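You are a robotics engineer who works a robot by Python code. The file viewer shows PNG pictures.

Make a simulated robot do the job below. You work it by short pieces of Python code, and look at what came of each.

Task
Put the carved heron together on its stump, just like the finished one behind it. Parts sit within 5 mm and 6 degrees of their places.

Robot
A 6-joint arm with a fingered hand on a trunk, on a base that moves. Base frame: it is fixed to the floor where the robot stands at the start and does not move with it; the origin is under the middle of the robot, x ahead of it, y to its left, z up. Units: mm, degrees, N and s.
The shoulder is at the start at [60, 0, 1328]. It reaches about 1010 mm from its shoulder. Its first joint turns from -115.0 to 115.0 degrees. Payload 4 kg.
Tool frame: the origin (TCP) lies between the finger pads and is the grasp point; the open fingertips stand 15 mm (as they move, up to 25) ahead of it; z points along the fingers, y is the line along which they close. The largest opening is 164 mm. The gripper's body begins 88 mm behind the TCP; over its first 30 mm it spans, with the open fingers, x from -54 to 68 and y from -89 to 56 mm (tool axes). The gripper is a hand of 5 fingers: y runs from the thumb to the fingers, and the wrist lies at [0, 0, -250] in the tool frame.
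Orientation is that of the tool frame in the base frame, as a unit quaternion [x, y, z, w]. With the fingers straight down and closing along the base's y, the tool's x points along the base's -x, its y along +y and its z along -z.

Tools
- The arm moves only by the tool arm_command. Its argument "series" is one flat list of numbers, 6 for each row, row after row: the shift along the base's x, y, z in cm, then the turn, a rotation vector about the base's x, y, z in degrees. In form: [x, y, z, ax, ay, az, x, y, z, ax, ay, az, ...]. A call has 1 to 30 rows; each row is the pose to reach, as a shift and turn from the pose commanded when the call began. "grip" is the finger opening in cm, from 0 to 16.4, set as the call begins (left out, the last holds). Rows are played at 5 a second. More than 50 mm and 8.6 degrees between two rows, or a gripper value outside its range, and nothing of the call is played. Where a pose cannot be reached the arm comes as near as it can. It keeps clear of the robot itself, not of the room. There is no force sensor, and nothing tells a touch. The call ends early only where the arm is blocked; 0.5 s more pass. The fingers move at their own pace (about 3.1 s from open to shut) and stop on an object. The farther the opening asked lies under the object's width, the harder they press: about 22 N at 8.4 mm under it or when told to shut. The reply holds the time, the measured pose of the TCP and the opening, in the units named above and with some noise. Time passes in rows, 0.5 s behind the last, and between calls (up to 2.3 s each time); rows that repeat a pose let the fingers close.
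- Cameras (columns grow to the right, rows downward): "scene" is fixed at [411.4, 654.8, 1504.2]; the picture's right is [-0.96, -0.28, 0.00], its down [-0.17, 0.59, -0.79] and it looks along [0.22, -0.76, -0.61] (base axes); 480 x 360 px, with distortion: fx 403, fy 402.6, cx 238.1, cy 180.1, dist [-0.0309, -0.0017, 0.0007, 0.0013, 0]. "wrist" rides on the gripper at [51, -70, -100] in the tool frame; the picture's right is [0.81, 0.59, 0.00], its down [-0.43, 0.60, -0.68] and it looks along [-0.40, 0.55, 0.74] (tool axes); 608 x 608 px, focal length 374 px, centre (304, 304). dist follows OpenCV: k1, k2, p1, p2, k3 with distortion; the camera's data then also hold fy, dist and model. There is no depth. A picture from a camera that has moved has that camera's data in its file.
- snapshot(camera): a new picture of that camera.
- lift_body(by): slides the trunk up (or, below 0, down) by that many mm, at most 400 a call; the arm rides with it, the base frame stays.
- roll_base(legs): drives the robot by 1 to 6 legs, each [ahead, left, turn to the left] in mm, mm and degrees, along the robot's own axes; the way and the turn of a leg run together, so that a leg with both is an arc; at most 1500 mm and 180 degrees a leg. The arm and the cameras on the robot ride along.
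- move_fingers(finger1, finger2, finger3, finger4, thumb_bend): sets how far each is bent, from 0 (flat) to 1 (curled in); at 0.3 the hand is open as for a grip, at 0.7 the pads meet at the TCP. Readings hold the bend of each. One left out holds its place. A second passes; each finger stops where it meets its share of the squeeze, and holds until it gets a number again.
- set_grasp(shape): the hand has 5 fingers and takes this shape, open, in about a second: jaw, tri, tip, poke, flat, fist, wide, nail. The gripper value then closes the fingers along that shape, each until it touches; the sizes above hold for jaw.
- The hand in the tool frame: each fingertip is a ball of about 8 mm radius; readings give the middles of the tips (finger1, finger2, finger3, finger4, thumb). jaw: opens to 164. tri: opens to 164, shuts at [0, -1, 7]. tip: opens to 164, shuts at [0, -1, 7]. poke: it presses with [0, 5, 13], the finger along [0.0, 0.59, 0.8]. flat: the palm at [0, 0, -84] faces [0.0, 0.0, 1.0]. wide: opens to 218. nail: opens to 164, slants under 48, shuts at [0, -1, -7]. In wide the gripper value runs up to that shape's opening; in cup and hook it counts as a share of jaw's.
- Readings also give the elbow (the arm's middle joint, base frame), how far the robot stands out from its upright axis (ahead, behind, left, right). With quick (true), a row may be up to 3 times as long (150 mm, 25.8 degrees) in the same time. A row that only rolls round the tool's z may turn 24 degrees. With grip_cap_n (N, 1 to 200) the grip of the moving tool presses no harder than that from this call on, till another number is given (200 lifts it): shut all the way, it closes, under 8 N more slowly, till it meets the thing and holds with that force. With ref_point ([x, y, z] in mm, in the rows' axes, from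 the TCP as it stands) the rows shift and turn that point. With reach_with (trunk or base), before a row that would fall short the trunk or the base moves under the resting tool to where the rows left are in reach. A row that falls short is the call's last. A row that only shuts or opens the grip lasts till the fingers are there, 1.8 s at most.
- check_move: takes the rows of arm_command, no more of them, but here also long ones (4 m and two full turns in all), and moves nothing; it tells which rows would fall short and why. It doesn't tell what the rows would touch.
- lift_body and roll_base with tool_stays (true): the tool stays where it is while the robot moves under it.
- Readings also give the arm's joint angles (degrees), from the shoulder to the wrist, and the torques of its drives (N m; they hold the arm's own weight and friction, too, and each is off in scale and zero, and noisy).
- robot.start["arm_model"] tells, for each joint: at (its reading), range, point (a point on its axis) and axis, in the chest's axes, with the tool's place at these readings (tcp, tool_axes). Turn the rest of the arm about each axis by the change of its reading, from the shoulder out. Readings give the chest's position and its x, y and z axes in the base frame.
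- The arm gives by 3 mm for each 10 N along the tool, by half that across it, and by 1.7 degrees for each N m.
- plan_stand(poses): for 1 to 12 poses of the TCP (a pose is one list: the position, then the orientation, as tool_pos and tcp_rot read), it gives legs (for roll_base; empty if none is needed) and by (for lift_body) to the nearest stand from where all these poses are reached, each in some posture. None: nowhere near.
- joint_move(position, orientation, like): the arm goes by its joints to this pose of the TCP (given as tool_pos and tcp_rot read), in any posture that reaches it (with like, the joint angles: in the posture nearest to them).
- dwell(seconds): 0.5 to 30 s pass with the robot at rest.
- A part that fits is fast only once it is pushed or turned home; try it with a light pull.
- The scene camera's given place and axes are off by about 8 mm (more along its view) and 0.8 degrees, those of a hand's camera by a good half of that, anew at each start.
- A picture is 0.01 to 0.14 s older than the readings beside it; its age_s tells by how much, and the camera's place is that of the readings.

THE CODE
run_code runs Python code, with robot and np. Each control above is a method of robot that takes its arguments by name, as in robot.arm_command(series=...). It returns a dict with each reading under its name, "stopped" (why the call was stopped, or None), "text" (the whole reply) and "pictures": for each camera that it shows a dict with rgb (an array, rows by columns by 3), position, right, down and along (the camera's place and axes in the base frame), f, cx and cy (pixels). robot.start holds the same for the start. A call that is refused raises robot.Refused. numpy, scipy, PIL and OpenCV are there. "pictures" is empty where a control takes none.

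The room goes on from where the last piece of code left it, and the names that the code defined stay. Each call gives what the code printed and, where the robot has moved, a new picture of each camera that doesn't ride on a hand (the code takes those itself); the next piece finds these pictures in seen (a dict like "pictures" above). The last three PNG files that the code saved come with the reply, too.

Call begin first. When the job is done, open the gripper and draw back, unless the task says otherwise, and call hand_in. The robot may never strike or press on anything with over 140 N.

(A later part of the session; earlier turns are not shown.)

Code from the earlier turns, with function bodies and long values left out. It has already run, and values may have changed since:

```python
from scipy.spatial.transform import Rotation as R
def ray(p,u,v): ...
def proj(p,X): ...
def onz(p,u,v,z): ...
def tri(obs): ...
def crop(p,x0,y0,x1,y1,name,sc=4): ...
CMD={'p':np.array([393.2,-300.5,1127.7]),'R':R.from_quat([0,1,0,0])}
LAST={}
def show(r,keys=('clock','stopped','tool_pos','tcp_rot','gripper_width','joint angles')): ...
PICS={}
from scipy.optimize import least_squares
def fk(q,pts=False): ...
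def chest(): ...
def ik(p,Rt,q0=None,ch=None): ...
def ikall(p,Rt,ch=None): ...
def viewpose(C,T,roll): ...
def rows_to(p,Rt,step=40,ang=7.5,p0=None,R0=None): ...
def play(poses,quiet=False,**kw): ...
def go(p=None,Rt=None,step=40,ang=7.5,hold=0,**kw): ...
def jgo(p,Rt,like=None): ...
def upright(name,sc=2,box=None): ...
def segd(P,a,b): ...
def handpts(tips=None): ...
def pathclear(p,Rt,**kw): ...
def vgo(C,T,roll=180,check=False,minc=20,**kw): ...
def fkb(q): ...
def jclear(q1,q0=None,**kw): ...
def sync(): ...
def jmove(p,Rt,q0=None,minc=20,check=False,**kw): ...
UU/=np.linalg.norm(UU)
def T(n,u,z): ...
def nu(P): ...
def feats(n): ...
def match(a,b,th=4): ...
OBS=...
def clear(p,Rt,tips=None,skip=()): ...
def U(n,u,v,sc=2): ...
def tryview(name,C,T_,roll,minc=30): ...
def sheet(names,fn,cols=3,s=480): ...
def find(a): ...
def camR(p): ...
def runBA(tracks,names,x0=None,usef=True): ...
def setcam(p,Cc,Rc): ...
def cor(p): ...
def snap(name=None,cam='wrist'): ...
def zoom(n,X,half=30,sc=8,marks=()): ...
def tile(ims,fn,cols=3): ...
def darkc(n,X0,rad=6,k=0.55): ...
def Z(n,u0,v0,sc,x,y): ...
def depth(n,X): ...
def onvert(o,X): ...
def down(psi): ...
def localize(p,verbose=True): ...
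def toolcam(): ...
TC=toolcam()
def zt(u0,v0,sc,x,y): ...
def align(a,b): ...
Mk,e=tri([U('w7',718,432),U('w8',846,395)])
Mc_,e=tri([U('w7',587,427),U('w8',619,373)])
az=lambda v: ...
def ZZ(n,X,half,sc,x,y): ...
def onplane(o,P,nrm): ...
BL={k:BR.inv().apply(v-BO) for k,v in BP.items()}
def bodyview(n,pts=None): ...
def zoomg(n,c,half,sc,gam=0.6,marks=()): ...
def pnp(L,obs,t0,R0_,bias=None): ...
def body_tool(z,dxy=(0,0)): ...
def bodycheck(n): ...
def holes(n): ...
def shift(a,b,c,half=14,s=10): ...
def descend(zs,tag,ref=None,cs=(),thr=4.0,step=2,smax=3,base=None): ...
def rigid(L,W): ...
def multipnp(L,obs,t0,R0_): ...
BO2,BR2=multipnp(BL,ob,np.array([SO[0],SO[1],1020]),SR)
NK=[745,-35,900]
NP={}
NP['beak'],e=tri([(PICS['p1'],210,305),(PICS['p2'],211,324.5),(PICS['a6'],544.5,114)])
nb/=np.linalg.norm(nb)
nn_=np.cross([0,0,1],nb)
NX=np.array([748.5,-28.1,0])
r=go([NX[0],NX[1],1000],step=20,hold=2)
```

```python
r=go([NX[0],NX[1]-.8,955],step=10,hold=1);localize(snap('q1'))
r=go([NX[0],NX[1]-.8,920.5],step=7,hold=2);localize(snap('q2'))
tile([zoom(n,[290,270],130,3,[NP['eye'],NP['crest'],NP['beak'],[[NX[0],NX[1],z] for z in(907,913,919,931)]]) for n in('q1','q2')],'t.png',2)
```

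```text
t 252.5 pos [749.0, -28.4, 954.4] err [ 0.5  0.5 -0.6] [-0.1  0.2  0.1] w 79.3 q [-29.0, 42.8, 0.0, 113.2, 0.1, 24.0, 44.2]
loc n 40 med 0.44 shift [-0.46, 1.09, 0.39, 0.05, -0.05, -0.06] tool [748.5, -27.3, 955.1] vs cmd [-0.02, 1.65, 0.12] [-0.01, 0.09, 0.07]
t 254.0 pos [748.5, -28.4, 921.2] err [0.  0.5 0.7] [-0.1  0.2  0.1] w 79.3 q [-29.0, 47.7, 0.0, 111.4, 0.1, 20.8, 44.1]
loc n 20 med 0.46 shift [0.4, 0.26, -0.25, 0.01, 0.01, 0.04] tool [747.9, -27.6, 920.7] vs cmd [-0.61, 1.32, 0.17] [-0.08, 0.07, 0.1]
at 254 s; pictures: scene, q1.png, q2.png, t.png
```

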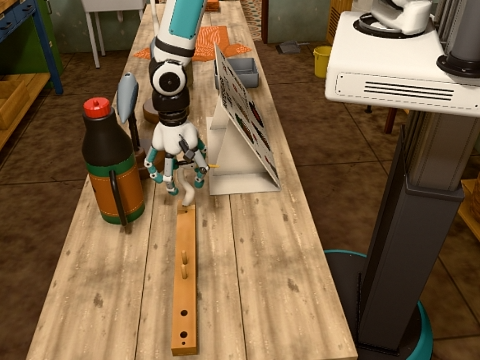

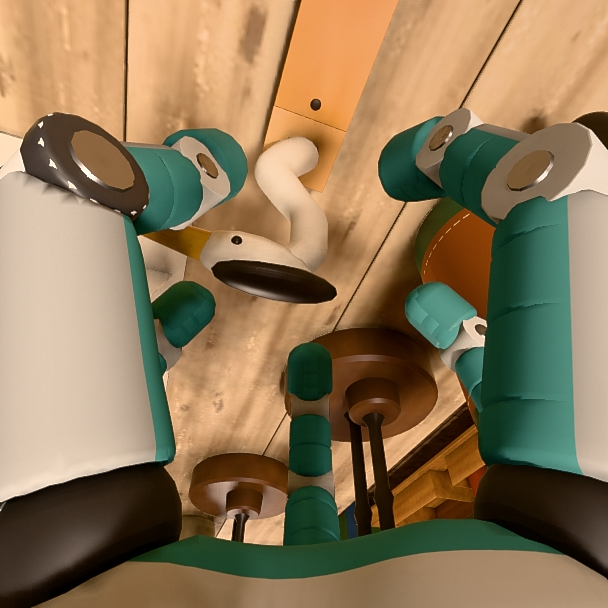

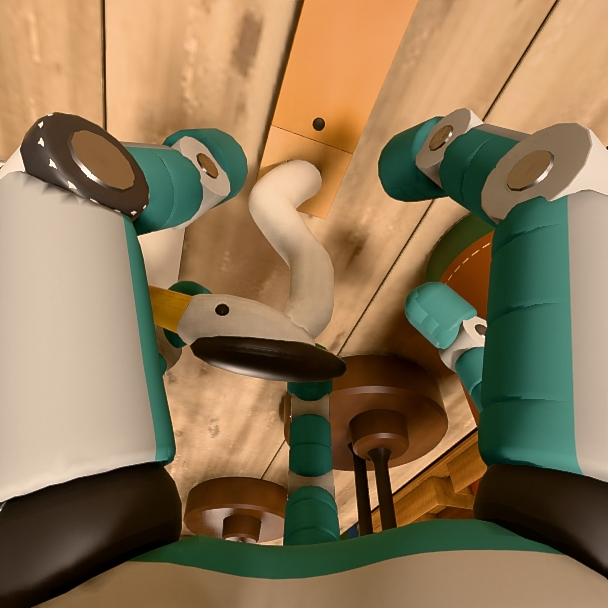

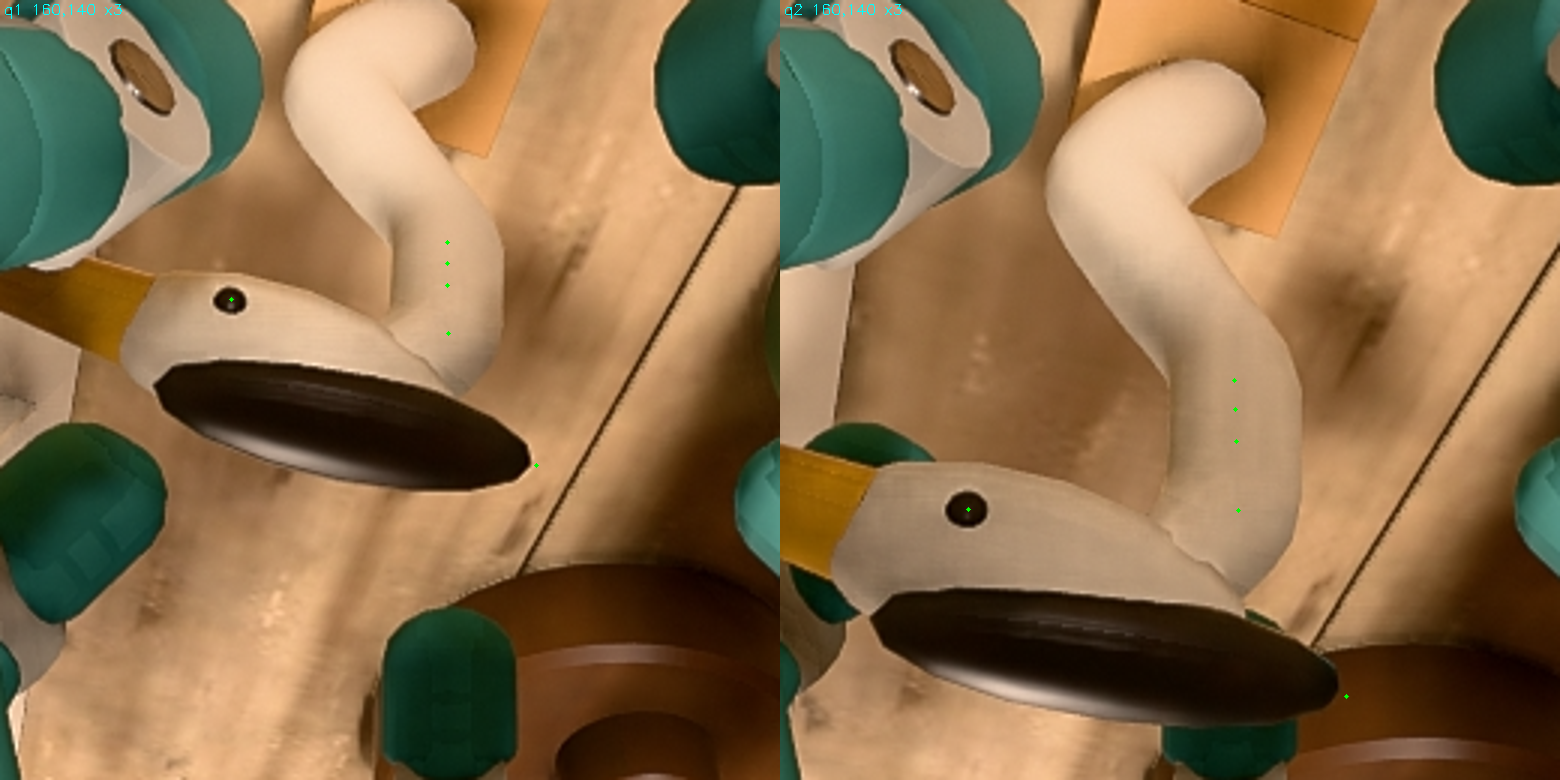

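```python
r=go(grip=3.5,hold=5)
r=go(grip=0.0,hold=8);print(r['fingertips']);localize(snap('q3'))
r=go(CMD['p']+[0,0,10],step=3,hold=1);print(r['joint torques']);localize(snap('q4'))
r=go(CMD['p']+[0,0,45],step=6,hold=1);print(r['joint torques']);localize(snap('q5'))
tile([zoom(n,c,55,4) for c in([290,175],[295,345]) for n in('q2','q3','q5')],'t.png',3)
```

```text
t 256.4 pos [748.6, -28.3, 921.1] err [0.1 0.6 0.6] [-0.1  0.2  0.1] w 35.0 q [-29.0, 47.7, 0.0, 111.4, 0.1, 20.9, 44.1]
t 259.2 pos [748.7, -28.4, 921.0] err [0.2 0.5 0.5] [0. 0. 0.] w 7.8 q [-29.0, 47.7, 0.0, 111.4, 0.0, 20.8, 44.2]
[[8.6, -3.2, 6.2], [8.4, 10.7, 6.0], [-7.7, 12.0, 5.9], [-13.3, -3.7, 5.8], [0.2, -10.5, 5.9]]
loc n 28 med 0.46 shift [0.61, 0.09, 0.03, 0.07, 0.03, 0.04] tool [748.2, -27.6, 920.7] vs cmd [-0.31, 1.31, 0.2] [-0.05, 0.08, 0.1]
t 260.5 pos [749.2, -29.5, 930.8] err [ 0.7 -0.6  0.3] [0. 0. 0.] w 7.9 q [-28.9, 46.3, 0.0, 112.0, 0.0, 21.7, 44.1]
[-0.71, -29.83, -1.74, -2.79, 0.12, 0.17, -0.08]
loc n 33 med 0.5 shift [-0.64, -0.57, -1.44, 0.01, 0.04, -0.04] tool [748.7, -27.8, 931.0] vs cmd [0.16, 1.14, 0.47] [-0.11, 0.13, 0.1]
t 262.5 pos [748.9, -28.7, 975.8] err [0.4 0.2 0.3] [0.  0.2 0. ] w 7.8 q [-28.9, 39.7, 0.0, 114.2, 0.1, 26.0, 44.1]
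[-1.65, -27.73, -1.72, -3.72, 0.06, 0.2, 0.02]
loc n 49 med 0.38 shift [0.1, 0.13, -0.22, 0.05, 0.02, -0.02] tool [748.1, -27.8, 976.1] vs cmd [-0.38, 1.13, 0.61] [-0.1, 0.1, 0.07]
at 263 s; pictures: scene, q4.png, q5.png, t.png
```

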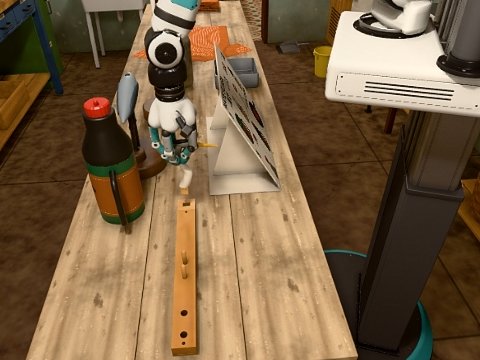

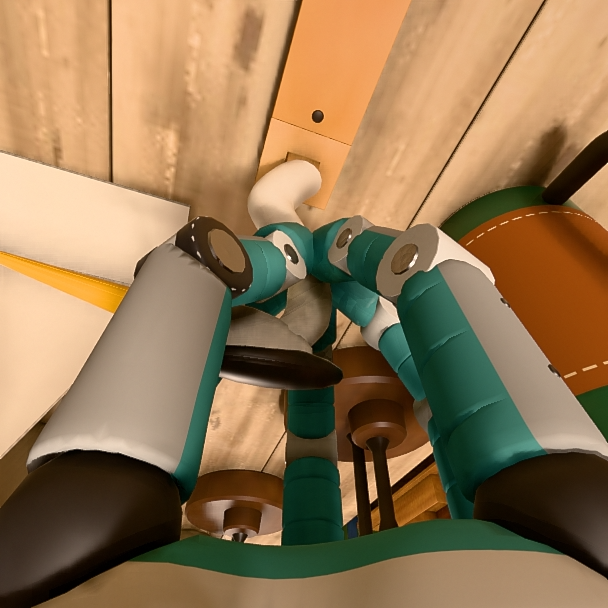

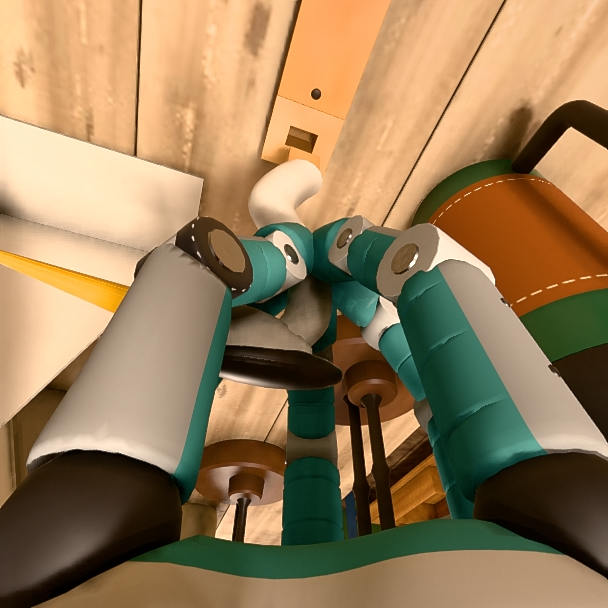

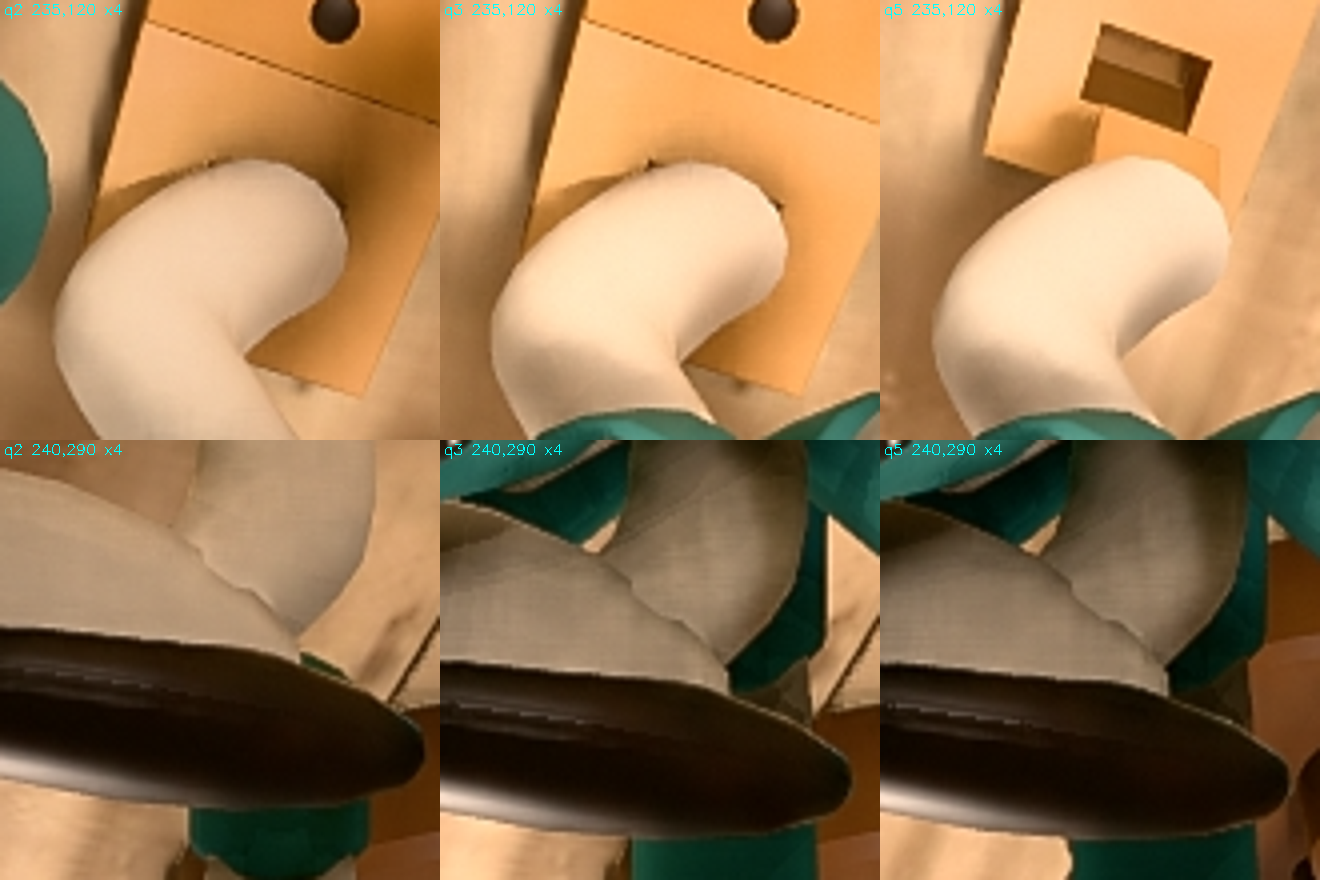

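```python
o=[Z('q0',160,90,5,851,703),Z('q1',160,140,3,531,460),Z('q2',160,140,3,1339-780,685),ZZ('p0',NK,90,4,443,567),ZZ('p2',NK,90,4,437,1170)]
NP['crest'],e=tri(o);print('crest',NP['crest'],e)
NP['cfront'],e=tri([Z('q0',160,90,5,355,583),Z('q1',160,140,3,153,385),Z('q2',160,140,3,871-780,612),ZZ('p0',NK,90,4,222,580),ZZ('p2',NK,90,4,228,1192),ZZ('b2',NK,90,4,968,1074)]);print('cfront',NP['cfront'],e)
NP['eye'],e=tri([ZZ(n,NK,90,4,x,y) for n,x,y in(('p0',250,527),('p1',1023,508),('p2',252,1139),('b2',1041,1090))]+[Z('q0',160,90,5,452,471),Z('q1',160,140,3,230,301),Z('q2',160,140,3,966-780,509)]);print('eye',NP['eye'],e)
el=lambda v: round(float(np.degrees(np.arctan2(v[2],np.hypot(v[0],v[1])))),1)
print('rack az/el',az(NP['beak']-NP['crest']),el(NP['beak']-NP['crest']),np.linalg.norm(NP['beak']-NP['crest']),'model',el(Mk-Mc_),np.linalg.norm(Mk-Mc_))
tile([zoom('q5',[303,148],28,16),zoom('q4',[303,165],28,16)],'t.png',2)
tile([zoom('q5',[65,280],65,6)],'t2.png',1)
```

```text
crest [758.6 -24.8 952.8] [0.3, 0.1, 0.3, 0.2, 0.4]
cfront [716.5 -40.9 956.1] [0.4, 0.4, 0.6, 0.2, 0.1, 0.2]
eye [718.9 -31.2 948.4] [0.1, 0.1, 0.1, 0.2, 0.1, 0.2, 0.1]
rack az/el -159.3 -8.6 103.47936342257363 model -6.6 103.08217847688586
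at 263 s; pictures: t.png, t2.png
```

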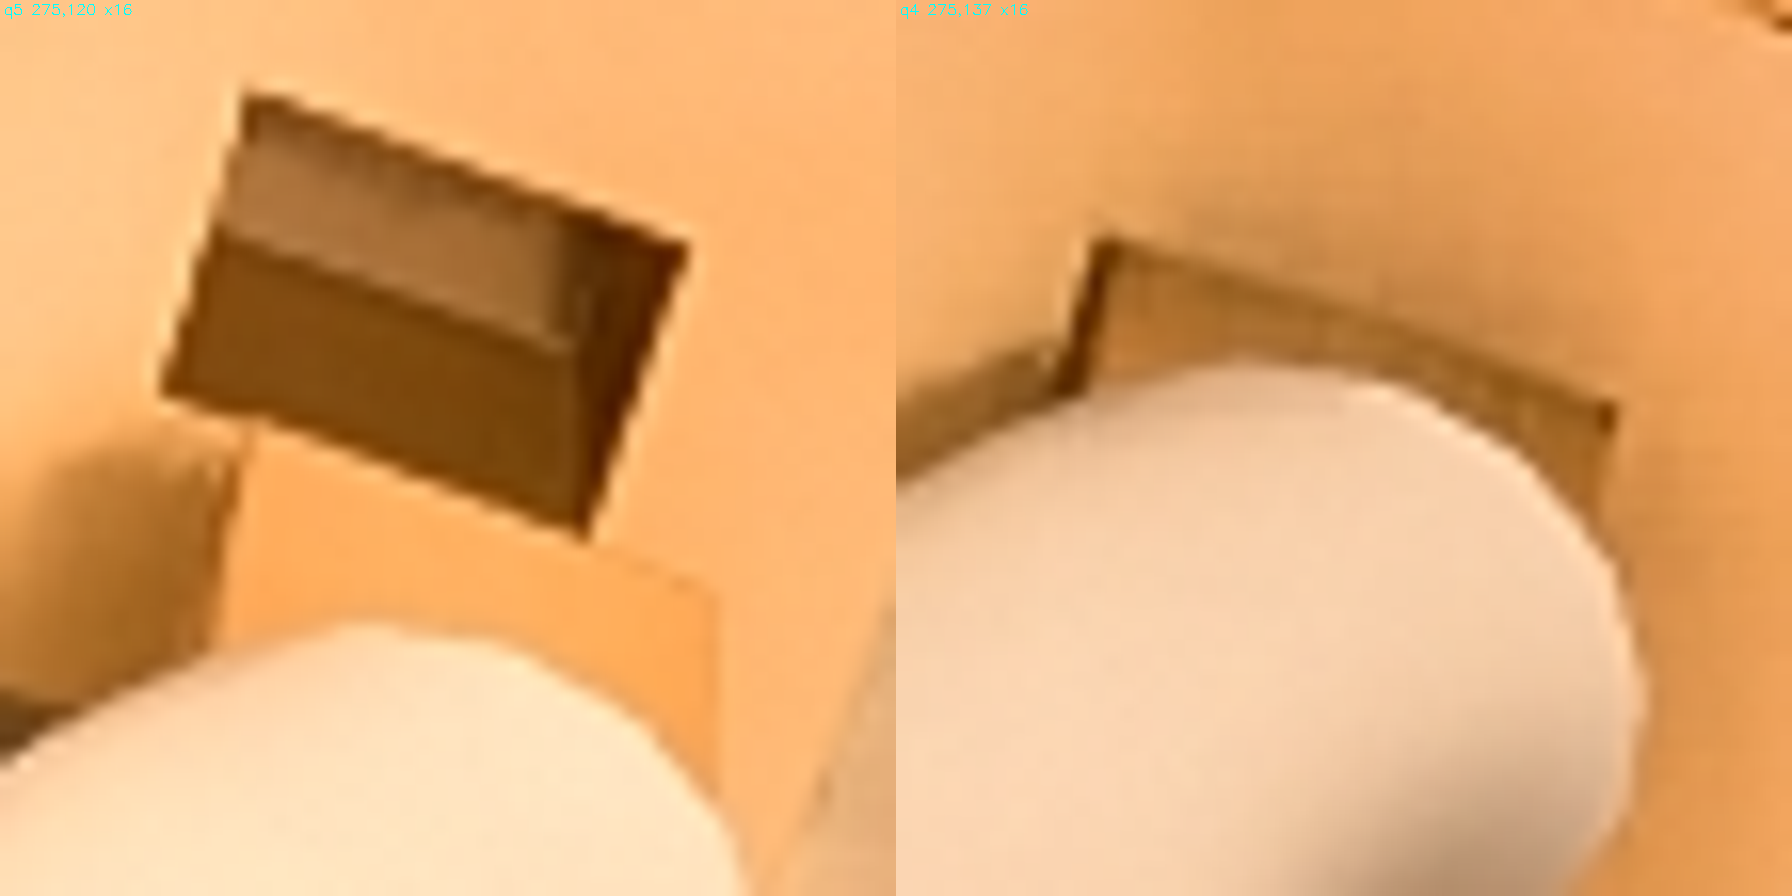

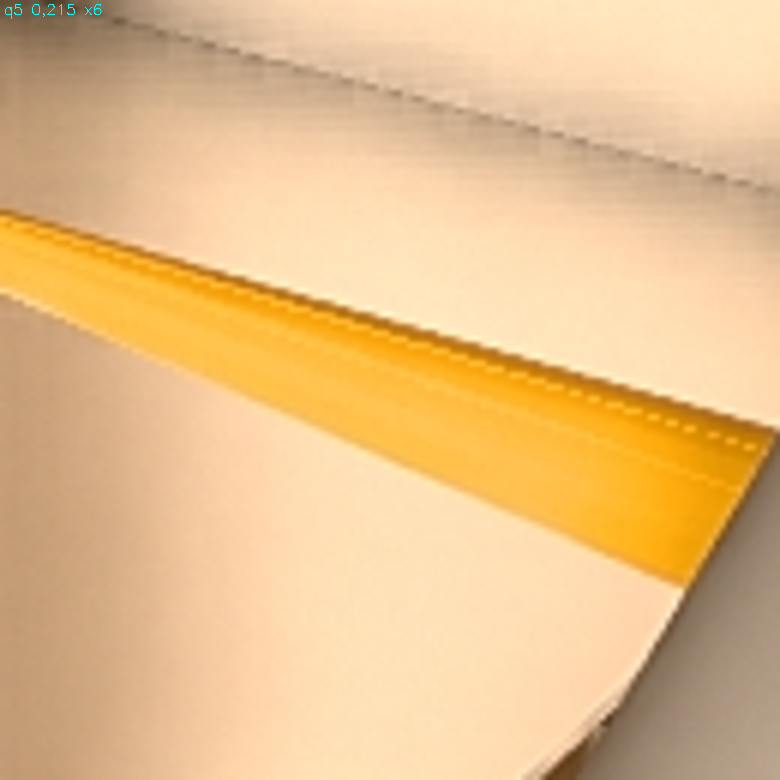

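```python
sl=[onz(*Z('q5',275,120,16,x,y),827.6) for x,y in((245,88),(695,242),(590,545),(157,394))];print(np.array(sl),[round(np.linalg.norm(sl[i]-sl[i-1]),2) for i in range(4)],np.mean(sl,0),az(sl[0]-sl[1]))
print('q4',[onz(*Z('q4',275,137,16,x-896,y),827.6) for x,y in((1097,232),(1622,403))])
print('floor',onvert(Z('q5',275,120,16,570,355),sl[2]))
SL=np.mean(sl,0);sx=(sl[0]-sl[1]+sl[3]-sl[2]);sx/=np.linalg.norm(sx);SLR=R.from_matrix(np.c_[sx,np.cross([0,0,1],sx),[0,0,1]])
for k in NP: print(k,SLR.inv().apply(NP[k]-SL))
tp,tR=PICS['q3']['true']
for zz in (108,111,114,117):
    a=[onz(TC,*zt(275,120,16,x,y),zz) for x,y in((255,425),(715,588))]
    print(zz,[SLR.inv().apply(tp+tR.apply(v)-SL) for v in a],np.linalg.norm(a[0]-a[1]))
tile([zoomg('q5',[303,155],22,20,2.0)],'t.png',1)
s=snap('s4','scene');tile([zoom('s4',[187,180],35,12)],'t2.png',1)
```

```text
[[733.4 -28.  827.6]
 [750.9 -21.2 827.6]
 [755.4 -33.1 827.6]
 [737.8 -39.6 827.6]] [np.float64(12.36), np.float64(18.78), np.float64(12.67), np.float64(18.71)] [744.4 -30.5 827.6] -158.8
q4 [array([733.4, -27.8, 827.6]), array([750.9, -21. , 827.6])]
floor [754.9 -33.5 805.4]
eye [ 24.1  -8.4 120.8]
crest [-15.3  -0.2 125.2]
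beak [ 87.   -0.3 109.7]
cfront [ 29.8  -0.1 128.5]
108 [array([  8.2,  -8.3, -14.9]), array([ -8.6,  -8. , -14.9])] 16.826994455514633
111 [array([  8. ,  -7.2, -17.9]), array([ -9.1,  -7. , -17.9])] 17.068073108671182
114 [array([  7.7,  -6.2, -20.9]), array([ -9.6,  -5.9, -20.9])] 17.309151761827735
117 [array([  7.5,  -5.1, -23.9]), array([-10. ,  -4.9, -23.9])] 17.55023041498428
at 263 s; pictures: t.png, s4.png, t2.png
```

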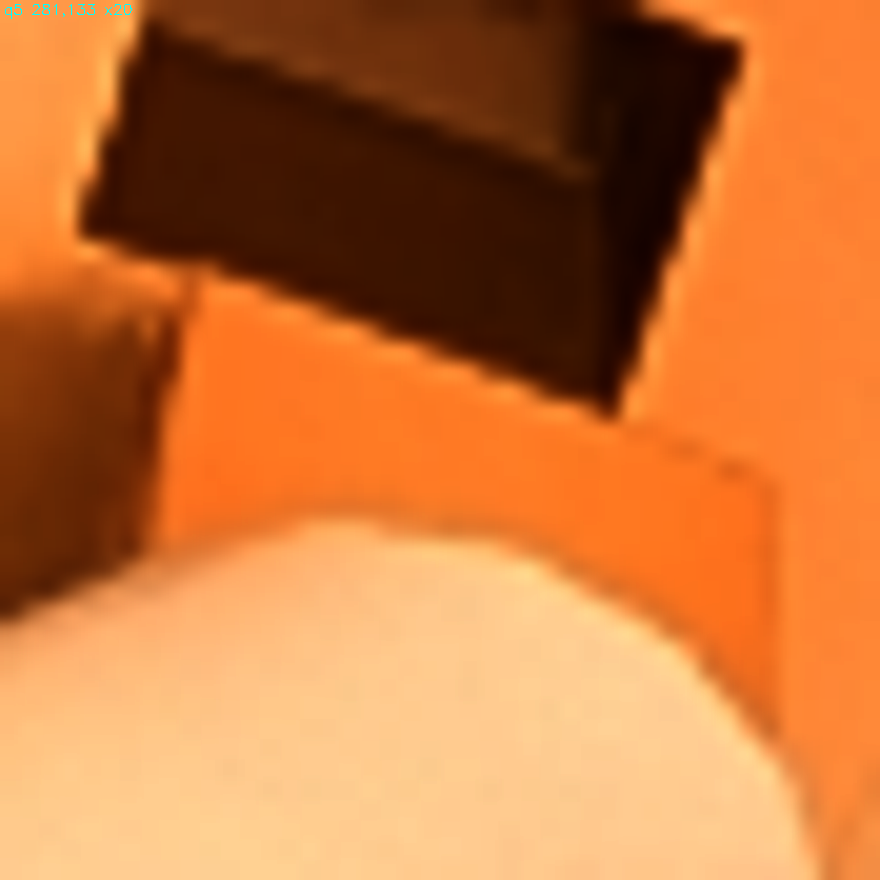

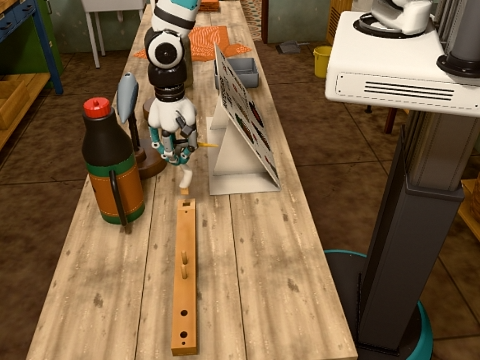

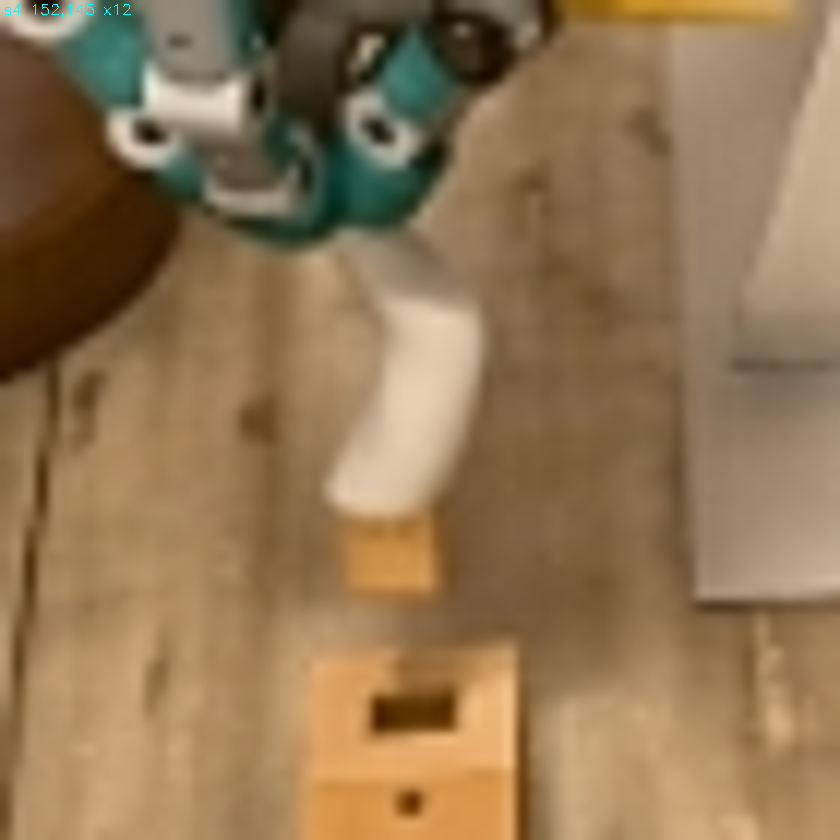

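```python
go(CMD['p']+[0,0,10])
tpos=np.array([NX[0],NX[1],0])-55*UU
go([tpos[0],tpos[1],985],step=15);go([tpos[0],tpos[1],950],step=8,hold=1)
nm=descend([947,945.5,944.5,943.5,942.5,941.5,940.5,939.5],'r','q5',[(300,175),(325,372)],thr=1.8,step=1,smax=2)
tile([zoomg(n,[303,152],25,8,1.3) for n in nm],'t.png',4)
```

```text
t 263.1 pos [749.2, -29.4, 986.3] err [ 0.7 -0.5  0.8] [0.1 0.1 0. ] w 7.8 q [-28.9, 38.4, 0.0, 114.7, 0.1, 26.9, 44.1]
t 264.4 pos [728.8, 22.4, 984.6] err [-0.3 -1.  -0.4] [-0.1  0.1 -0.1] w 7.8 q [-35.4, 39.5, 0.0, 112.4, 0.0, 28.0, 50.7]
t 265.7 pos [730.0, 22.6, 951.2] err [ 0.9 -0.8  1.2] [ 0.   0.2 -0.1] w 7.8 q [-35.5, 44.4, 0.0, 110.8, 0.1, 24.8, 50.6]
947.0 [728.9  24.1 947.1] [-1.05, -30.02, -1.66, -3.23, 0.05, 0.1, -0.01] [(-1, 0, 0.94), (0, -1, 0.89)]
945.5 [729.3  24.  946. ] [-0.86, -29.93, -1.78, -3.25, 0.01, 0.1, -0.05] [(-1, 0, 0.94), (1, -1, 0.91)]
944.5 [729.3  24.8 944.9] [-0.82, -29.82, -1.67, -3.36, 0.05, 0.1, -0.06] [(-1, 0, 0.93), (1, -1, 0.91)]
943.5 [729.7  24.6 943.6] [-0.78, -29.57, -1.65, -3.26, 0.04, 0.08, -0.03] [(-1, 0, 0.95), (1, -1, 0.9)]
942.5 [729.2  24.  942.6] [-0.93, -29.67, -1.8, -3.14, 0.03, 0.06, -0.06] [(-1, 0, 0.95), (2, 0, 0.89)]
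941.5 [729.1  23.9 942.4] [-0.99, -29.55, -1.76, -3.25, 0.03, 0.13, -0.04] [(-2, 0, 0.95), (3, 0, 0.87)]
shifted
at 270 s; pictures: scene, r4.png, r5.png, t.png
```

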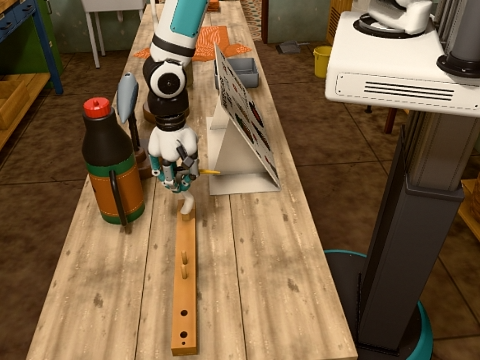

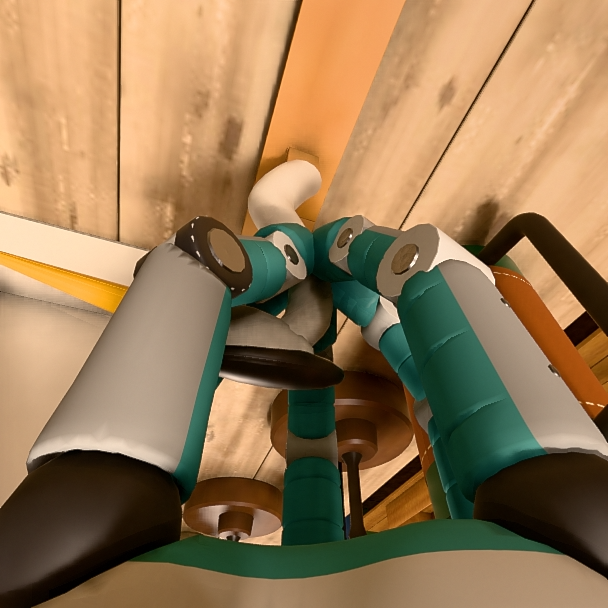

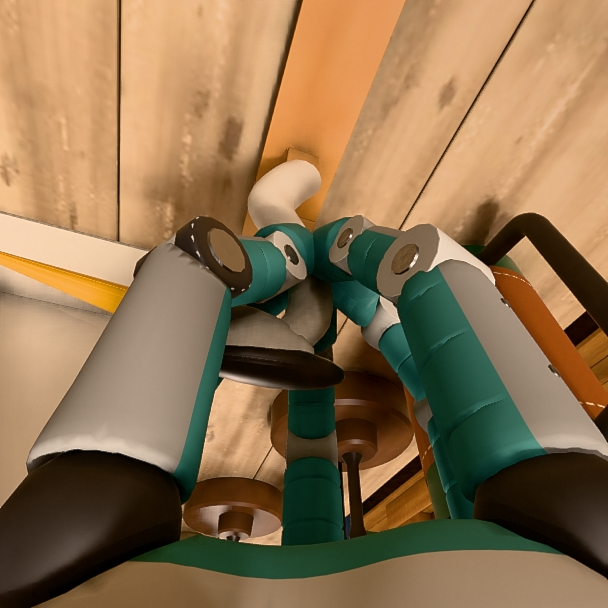

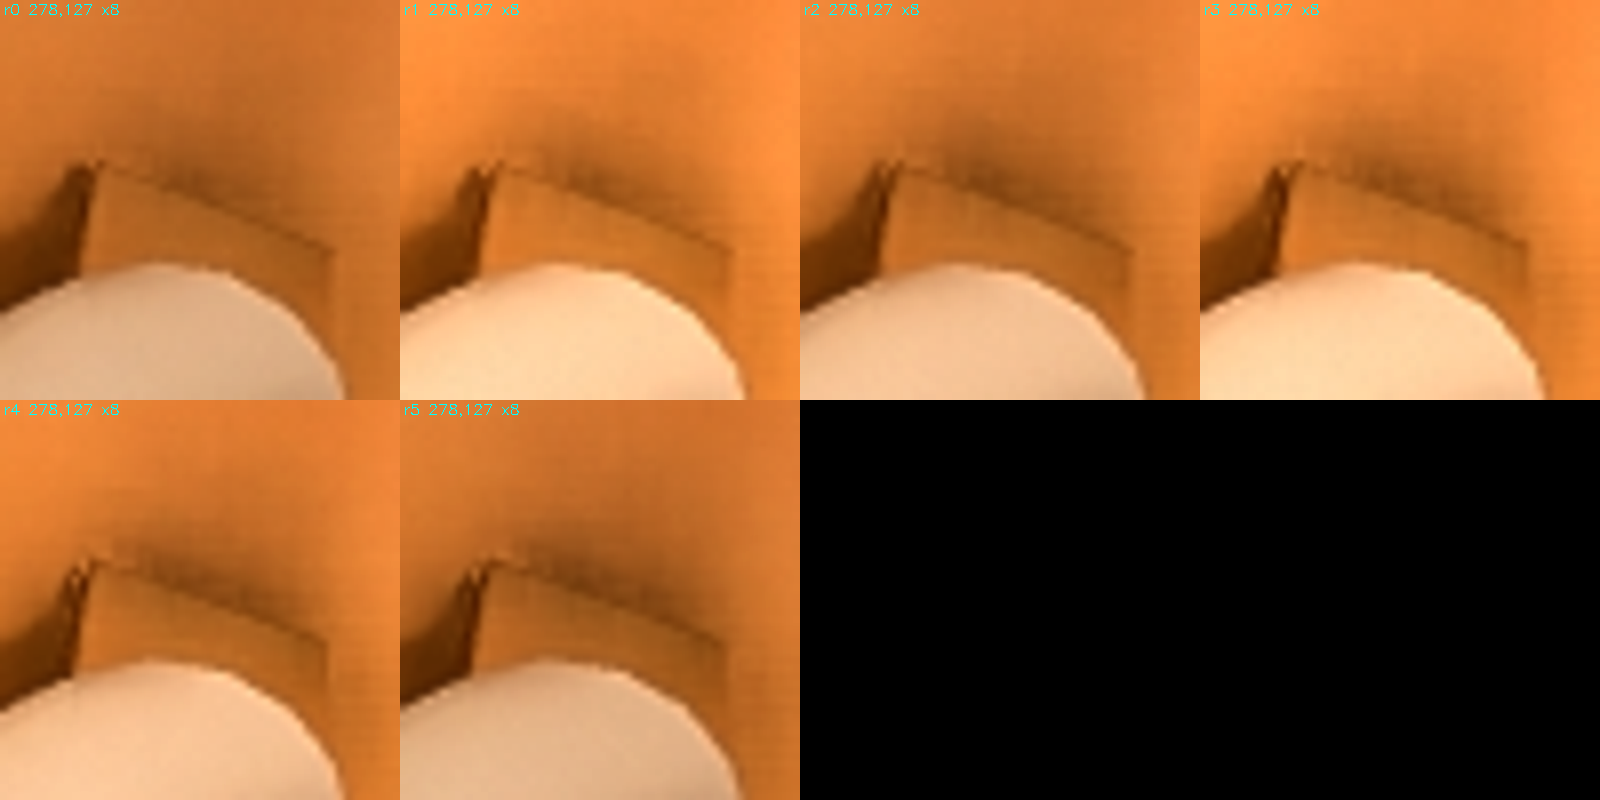

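```python
nm=descend([940.5,939.5,938.5,937.5],'rr','q5',[(300,175),(325,372)],thr=1.3,step=1,smax=7,base=-29.7)
tile([zoomg(n,[303,152],25,8,1.3) for n in nm],'t.png',4)
```

```text
940.5 [729.5  24.8 941.6] [-1.14, -27.74, -1.74, -2.94, 0.02, 0.19, -0.01] [(-3, 0, 0.93), (4, 0, 0.85)]
contact
at 271 s; pictures: scene, rr0.png, t.png
```

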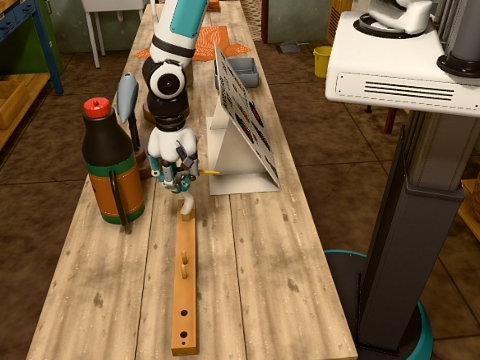

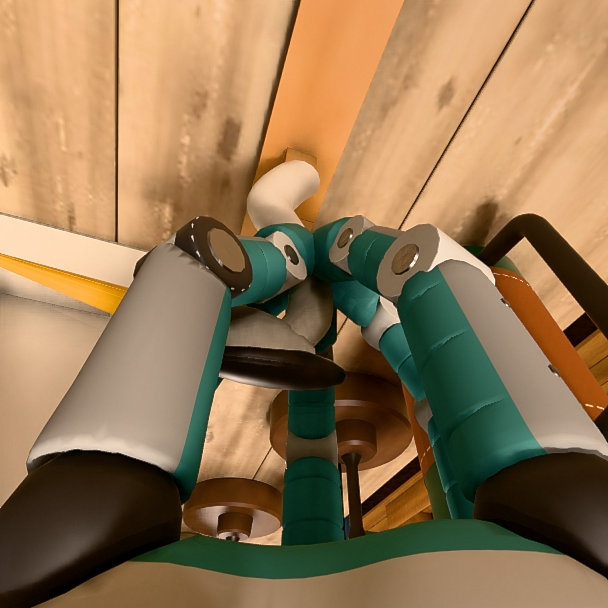

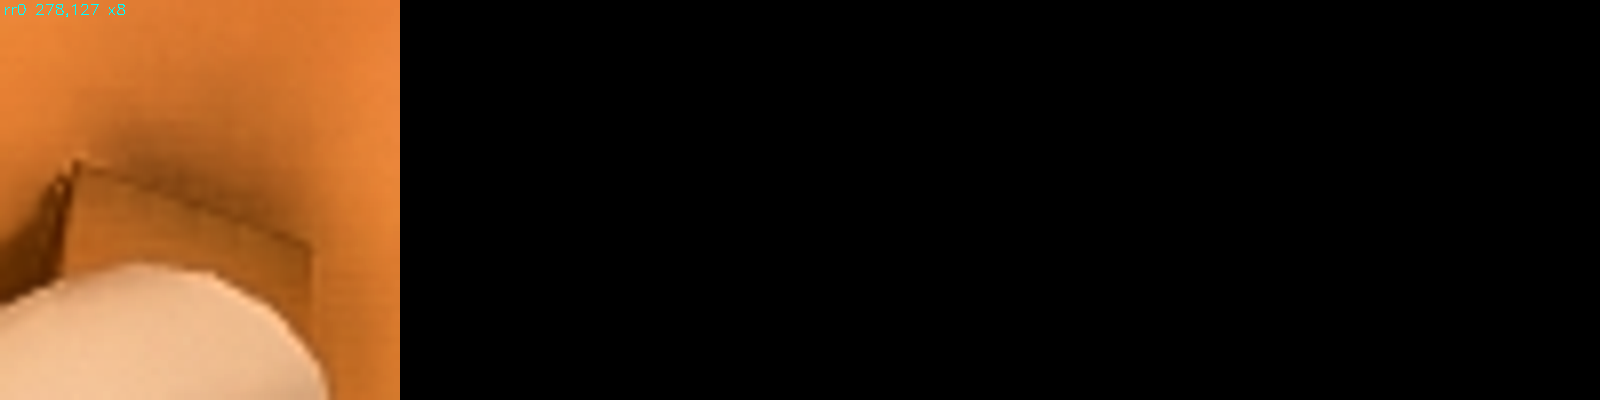

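```python
go(CMD['p']+[0,0,15],step=5);go([735,10,1240],step=25)
go([790,-110,1250],down(-16.5),step=25,ang=6)
SKC=BO2+BR2.apply([-38.95,0,43.0]);print(SKC)
go([SKC[0],SKC[1]+3,1250],step=25);r=go([SKC[0],SKC[1]+3,1205],step=12,hold=3);print(r['fingertips'])
localize(snap('t0'));print([shift('q5','t0',c) for c in[(300,175),(325,372)]])
SKP=[BO2+BR2.apply(BL[k]) for k in('rf','rn','ff','fn')]
tile([zoomg('t0',[303,148],28,16,0.8,SKP)],'t.png',1)
```

```text
t 271.9 pos [729.3, 25.3, 956.8] err [0.2 1.9 1.3] [0.  0.2 0. ] w 8.0 q [-35.5, 43.6, 0.0, 111.1, 0.1, 25.3, 50.7]
t 274.8 pos [734.9, 10.8, 1240.3] err [-0.1  0.8  0.3] [ 0.1  0.1 -0.1] w 8.0 q [-33.8, 11.6, 0.0, 109.2, 0.1, 59.1, 49.0]
t 278.3 pos [790.3, -109.6, 1250.4] err [0.3 0.4 0.4] [0.1 0.2 0.1] w 8.0 q [-17.7, 10.6, 0.0, 108.9, 0.2, 60.5, -55.5]
[ 963.8 -227.4 1062.6]
t 280.6 pos [963.5, -223.6, 1250.9] err [-0.3  0.8  0.9] [ 0.   0.2 -0.1] w 8.0 q [-2.8, 33.9, 0.0, 75.3, 0.1, 70.9, -70.3]
t 282.5 pos [965.3, -225.1, 1205.0] err [ 1.5 -0.7  0. ] [-0.1  0.2 -0.1] w 8.0 q [-2.8, 36.3, 0.0, 78.2, 0.1, 65.6, -70.3]
[[9.6, -3.3, 5.8], [8.8, 10.5, 6.6], [-7.8, 10.5, 5.9], [-11.9, -4.2, 7.0], [0.9, -9.6, 5.5]]
loc n 155 med 0.27 shift [-0.05, -0.49, 0.16, 0.09, 0.01, -0.08] tool [964.3, -223.6, 1204.9] vs cmd [0.47, 0.76, -0.13] [-0.0, 0.16, -0.13]
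[(7, 9, 0.76), (-6, -5, 0.78)]
at 282 s; pictures: scene, t0.png, t.png
```

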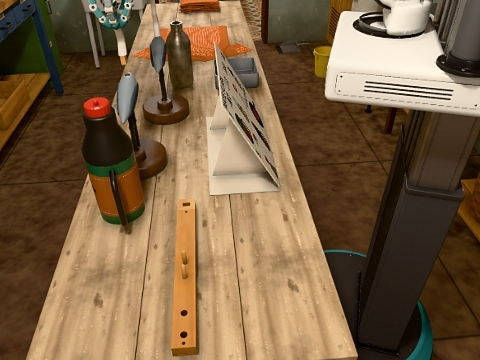

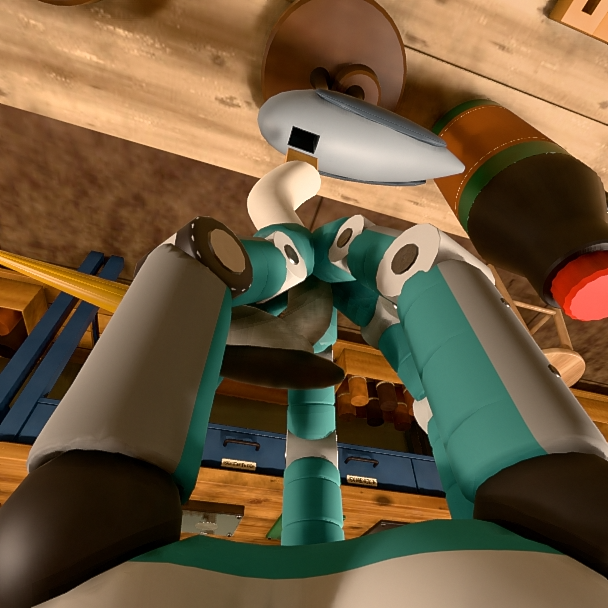

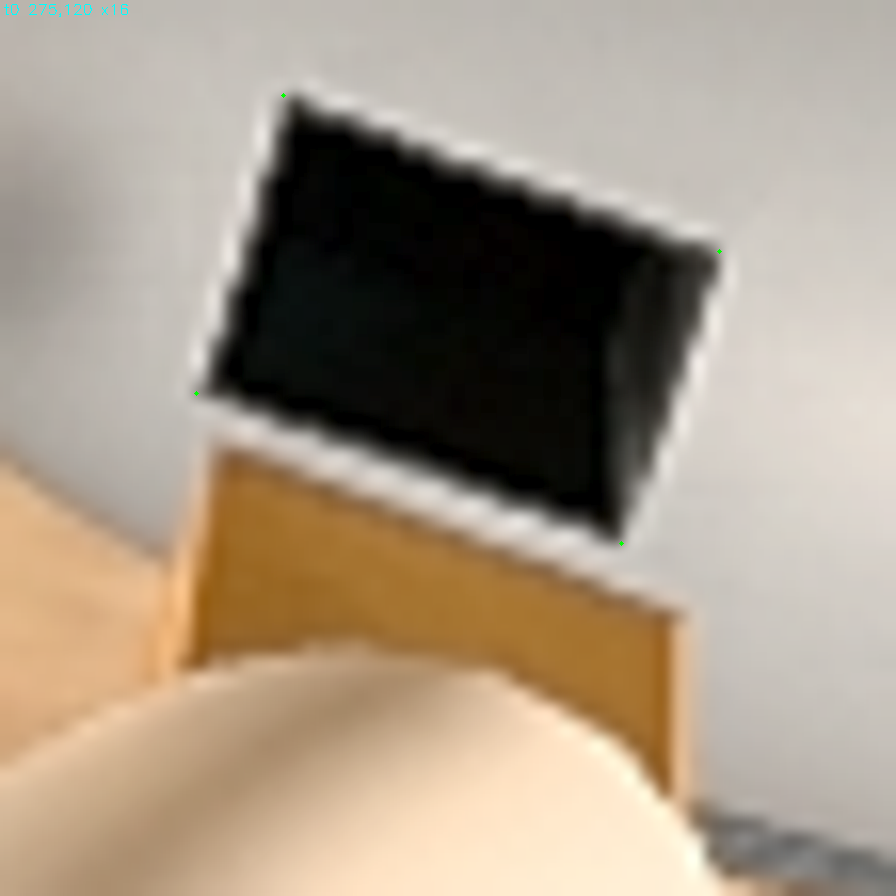

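```python
from scipy.ndimage import map_coordinates
def edgefit(n,a,b,ch=None,w=3,m=12,sign=0):
    g=PICS[n]['rgb'].astype(float);g=g[:,:,2] if ch is None else ch(g)
    a=np.array(a);b=np.array(b);d=(b-a)/np.linalg.norm(b-a);nr=np.array([-d[1],d[0]]);P=[]
    s=np.arange(-w,w+.01,.1)
    for t in np.linspace(0,1,m):
        c=a+(b-a)*t;q=c+s[:,None]*nr;pr=map_coordinates(g,[q[:,1],q[:,0]],order=3,prefilter=True) if False else map_coordinates(g,[q[:,1],q[:,0]],order=1)
        gr=np.gradient(pr);gr=np.abs(gr) if sign==0 else np.clip(sign*gr,0,None);gr=np.clip(gr-0.3*gr.max(),0,None)
        P.append(c+nr*(gr@s)/gr.sum())
    return np.array(P)
def pegedges(n,dx=0,dy=0):
    o=np.array([dx,dy]);f=lambda x,y:np.array(zt(275,120,16,x,y))+o
    return edgefit(n,f(260,457),f(640,597),w=1.6),edgefit(n,f(209,480),f(186,630),w=2,m=8),edgefit(n,f(680,645),f(673,770),w=2,m=8)
def line(P):
    c=P.mean(0);d=np.linalg.svd(P-c)[2][0];return c,d
def inter(l1,l2):
    t=np.linalg.solve(np.c_[l1[1],-l2[1]],l2[0]-l1[0]);return l1[0]+t[0]*l1[1]
Eb,El,Er=pegedges('t0');cl,cr=inter(line(Eb),line(El)),inter(line(Eb),line(Er));print(cl,cr,(cl-[275,120]+.5)*16,(cr-[275,120]+.5)*16)
A_,B_=onz(TC,*cl,114.2),onz(TC,*cr,114.2);print(A_,B_,np.linalg.norm(A_-B_),az(A_-B_))
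tile([zoomg('t0',[325,368],28,12,0.5),zoomg('t0',[65,280],65,5,0.9)],'t.png',2)
```

```text
[288.  146.8] [316.9 157.8] [216.5 436.8] [678.7 612.5]
[ -4.5 -13.1 114.2] [  5.2   1.5 114.2] 17.567010978023223 -123.5
at 282 s; pictures: t.png
```

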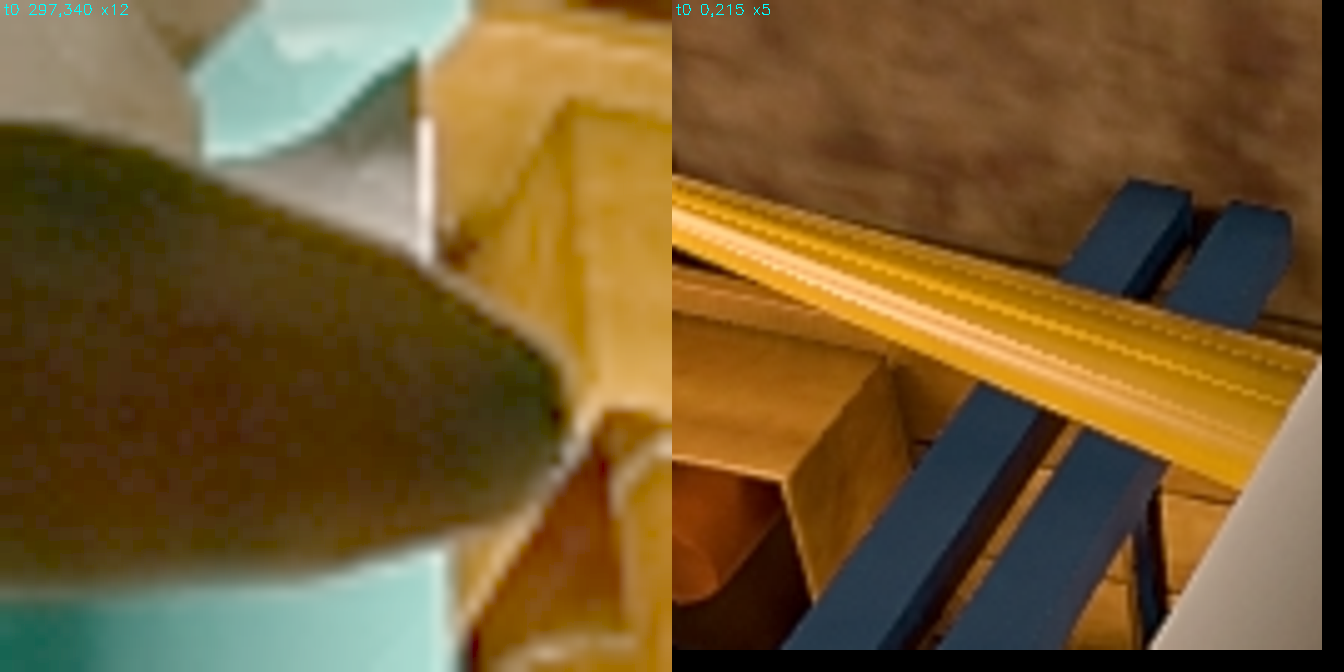

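```python
def pl_dist(P2,a3,b3):
    a,b=proj(TC,[a3,b3]);d=(b-a)/np.linalg.norm(b-a);return (np.atleast_2d(P2)-a)@np.array([-d[1],d[0]])
def neckfit(Eb,El,Er,crest,beakpts,zt0=114.2,verbose=True):
    def model(x):
        Rp=R.from_euler('y',x[6],degrees=True)   # pitch that it had in the rack
        o=np.array([-0.7,0,-21.1]);cv=lambda P:Rp.inv().apply(np.array(P)-o)
        return cv([-15.3,-0.2,125.2]),cv([87,-0.3,109.7]),cv([33.9,-0.2,117.7])
    R0n=R.from_matrix(np.c_[[np.cos(np.radians(234)),np.sin(np.radians(234)),0],np.cross([0,0,-1],[np.cos(np.radians(234)),np.sin(np.radians(234)),0]),[0,0,-1]])
    def f(x):
        Rn=R.from_rotvec(x[3:6],degrees=True)*R0n;T_=lambda P:Rn.apply(P)+x[:3];h=x[7]/2;w=-5.6
        c,bt,bb=model(x)
        return np.r_[pl_dist(Eb,T_([h,w,0]),T_([-h,w,0]))/.25,pl_dist(El,T_([h,w,0]),T_([h,w,20]))/.25,pl_dist(Er,T_([-h,w,0]),T_([-h,w,20]))/.25,
            (proj(TC,T_(c))[0]-crest)/1.0,pl_dist(beakpts,T_(bt),T_(bb))/1.0,(x[2]-zt0)/.2,(x[6]-2)/.8,(x[7]-17.4)/.5]
    s=least_squares(f,[0,0,114,0,0,0,2,17.4]);x=s.x;Rn=R.from_rotvec(x[3:6],degrees=True)*R0n
    if verbose: print('tip',np.round(x[:3],2).tolist(),'rot(neck axes)',np.round(R0n.inv().apply(x[3:6]),2).tolist(),'rackpitch',round(x[6],2),'w',round(x[7],2),'sd',np.round(np.sqrt(np.diag(np.linalg.inv(s.jac.T@s.jac))),2).tolist(),'res',np.round(s.fun[-7:],1).tolist())
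    return x[:3],Rn
tN,RN=neckfit(Eb,El,Er,np.array(zt(297,340,12,570,415)),np.array([zt(0,215,5,10,215),zt(0,215,5,560,410)]))
def pegerr(n,sock=None):
    tp,tR=PICS[n]['true'];d=BR2.inv().apply(tp+tR.apply(tN)-(SKC if sock is None else sock));rv=(NRT.inv()*tR*RN).as_rotvec(degrees=True)
    print('tip-socket (tailward, robotward, up)',np.round(d,2).tolist(),'rot err',np.round(rv,2).tolist());return d,rv
NRT=BR2*R.from_euler('z',180,degrees=True)
pegerr('t0')
```

```text
tip [-4.31, -2.71, 114.22] rot(neck axes) [-0.96, 1.82, -1.3] rackpitch 2.47 w 17.11 sd [0.07, 0.1, 0.2, 0.38, 0.26, 0.34, 0.41, 0.08] res [-0.1, 1.0, -0.2, 1.0, 0.1, 0.6, -0.6]
tip-socket (tailward, robotward, up) [-1.12, -3.99, 27.95] rot err [-2.57, 1.63, -1.42]
at 282 s; pictures: none, as the robot has not moved
```

```python
def place(n,h,dxy=(0,0),rot=(0,0,0),sock=None,**kw):
    tp,tR=PICS[n]['true'];cp,cR=PICS[n]['cmd'];sock=SKC if sock is None else sock
    Rt=NRT*R.from_rotvec(rot,degrees=True)*RN.inv();p_=sock+BR2.apply([dxy[0],dxy[1],h])-Rt.apply(tN)
    dR=Rt*tR.inv();return go(cp+(p_-tp),dR*cR,**kw)
def pegmodel(n):
    tp,tR=PICS[n]['true'];return [tp+tR.apply(tN+RN.apply([sx_*8.55,sy*5.6,0])) for sx_ in(-1,1) for sy in(-1,1)]
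place('t0',5,step=5,ang=1,hold=3);localize(snap('t1'));pegerr('t1')
tile([zoomg('t1',[303,148],28,16,0.8,SKP),zoomg('t1',[303,148],28,16,0.8,pegmodel('t1'))],'t.png',2)
tile([zoomg('t1',[325,368],28,12,0.5),zoomg('t1',[65,280],65,5,0.9)],'t2.png',2)
```

```text
t 284.8 pos [954.1, -222.7, 1180.5] err [-0.1  0.4 -1.1] [-0.1 -0.   0.1] w 8.0 q [-3.4, 34.0, 0.0, 85.6, -1.1, 57.3, -70.7]
loc n 122 med 0.25 shift [0.15, 0.29, 0.76, 0.05, 0.06, -0.04] tool [953.9, -222.0, 1180.9] vs cmd [-0.26, 1.12, -0.69] [-0.07, -0.06, 0.03]
tip-socket (tailward, robotward, up) [0.33, 0.18, 4.49] rot err [0.19, -0.13, 0.16]
at 285 s; pictures: scene, t1.png, t.png, t2.png
```

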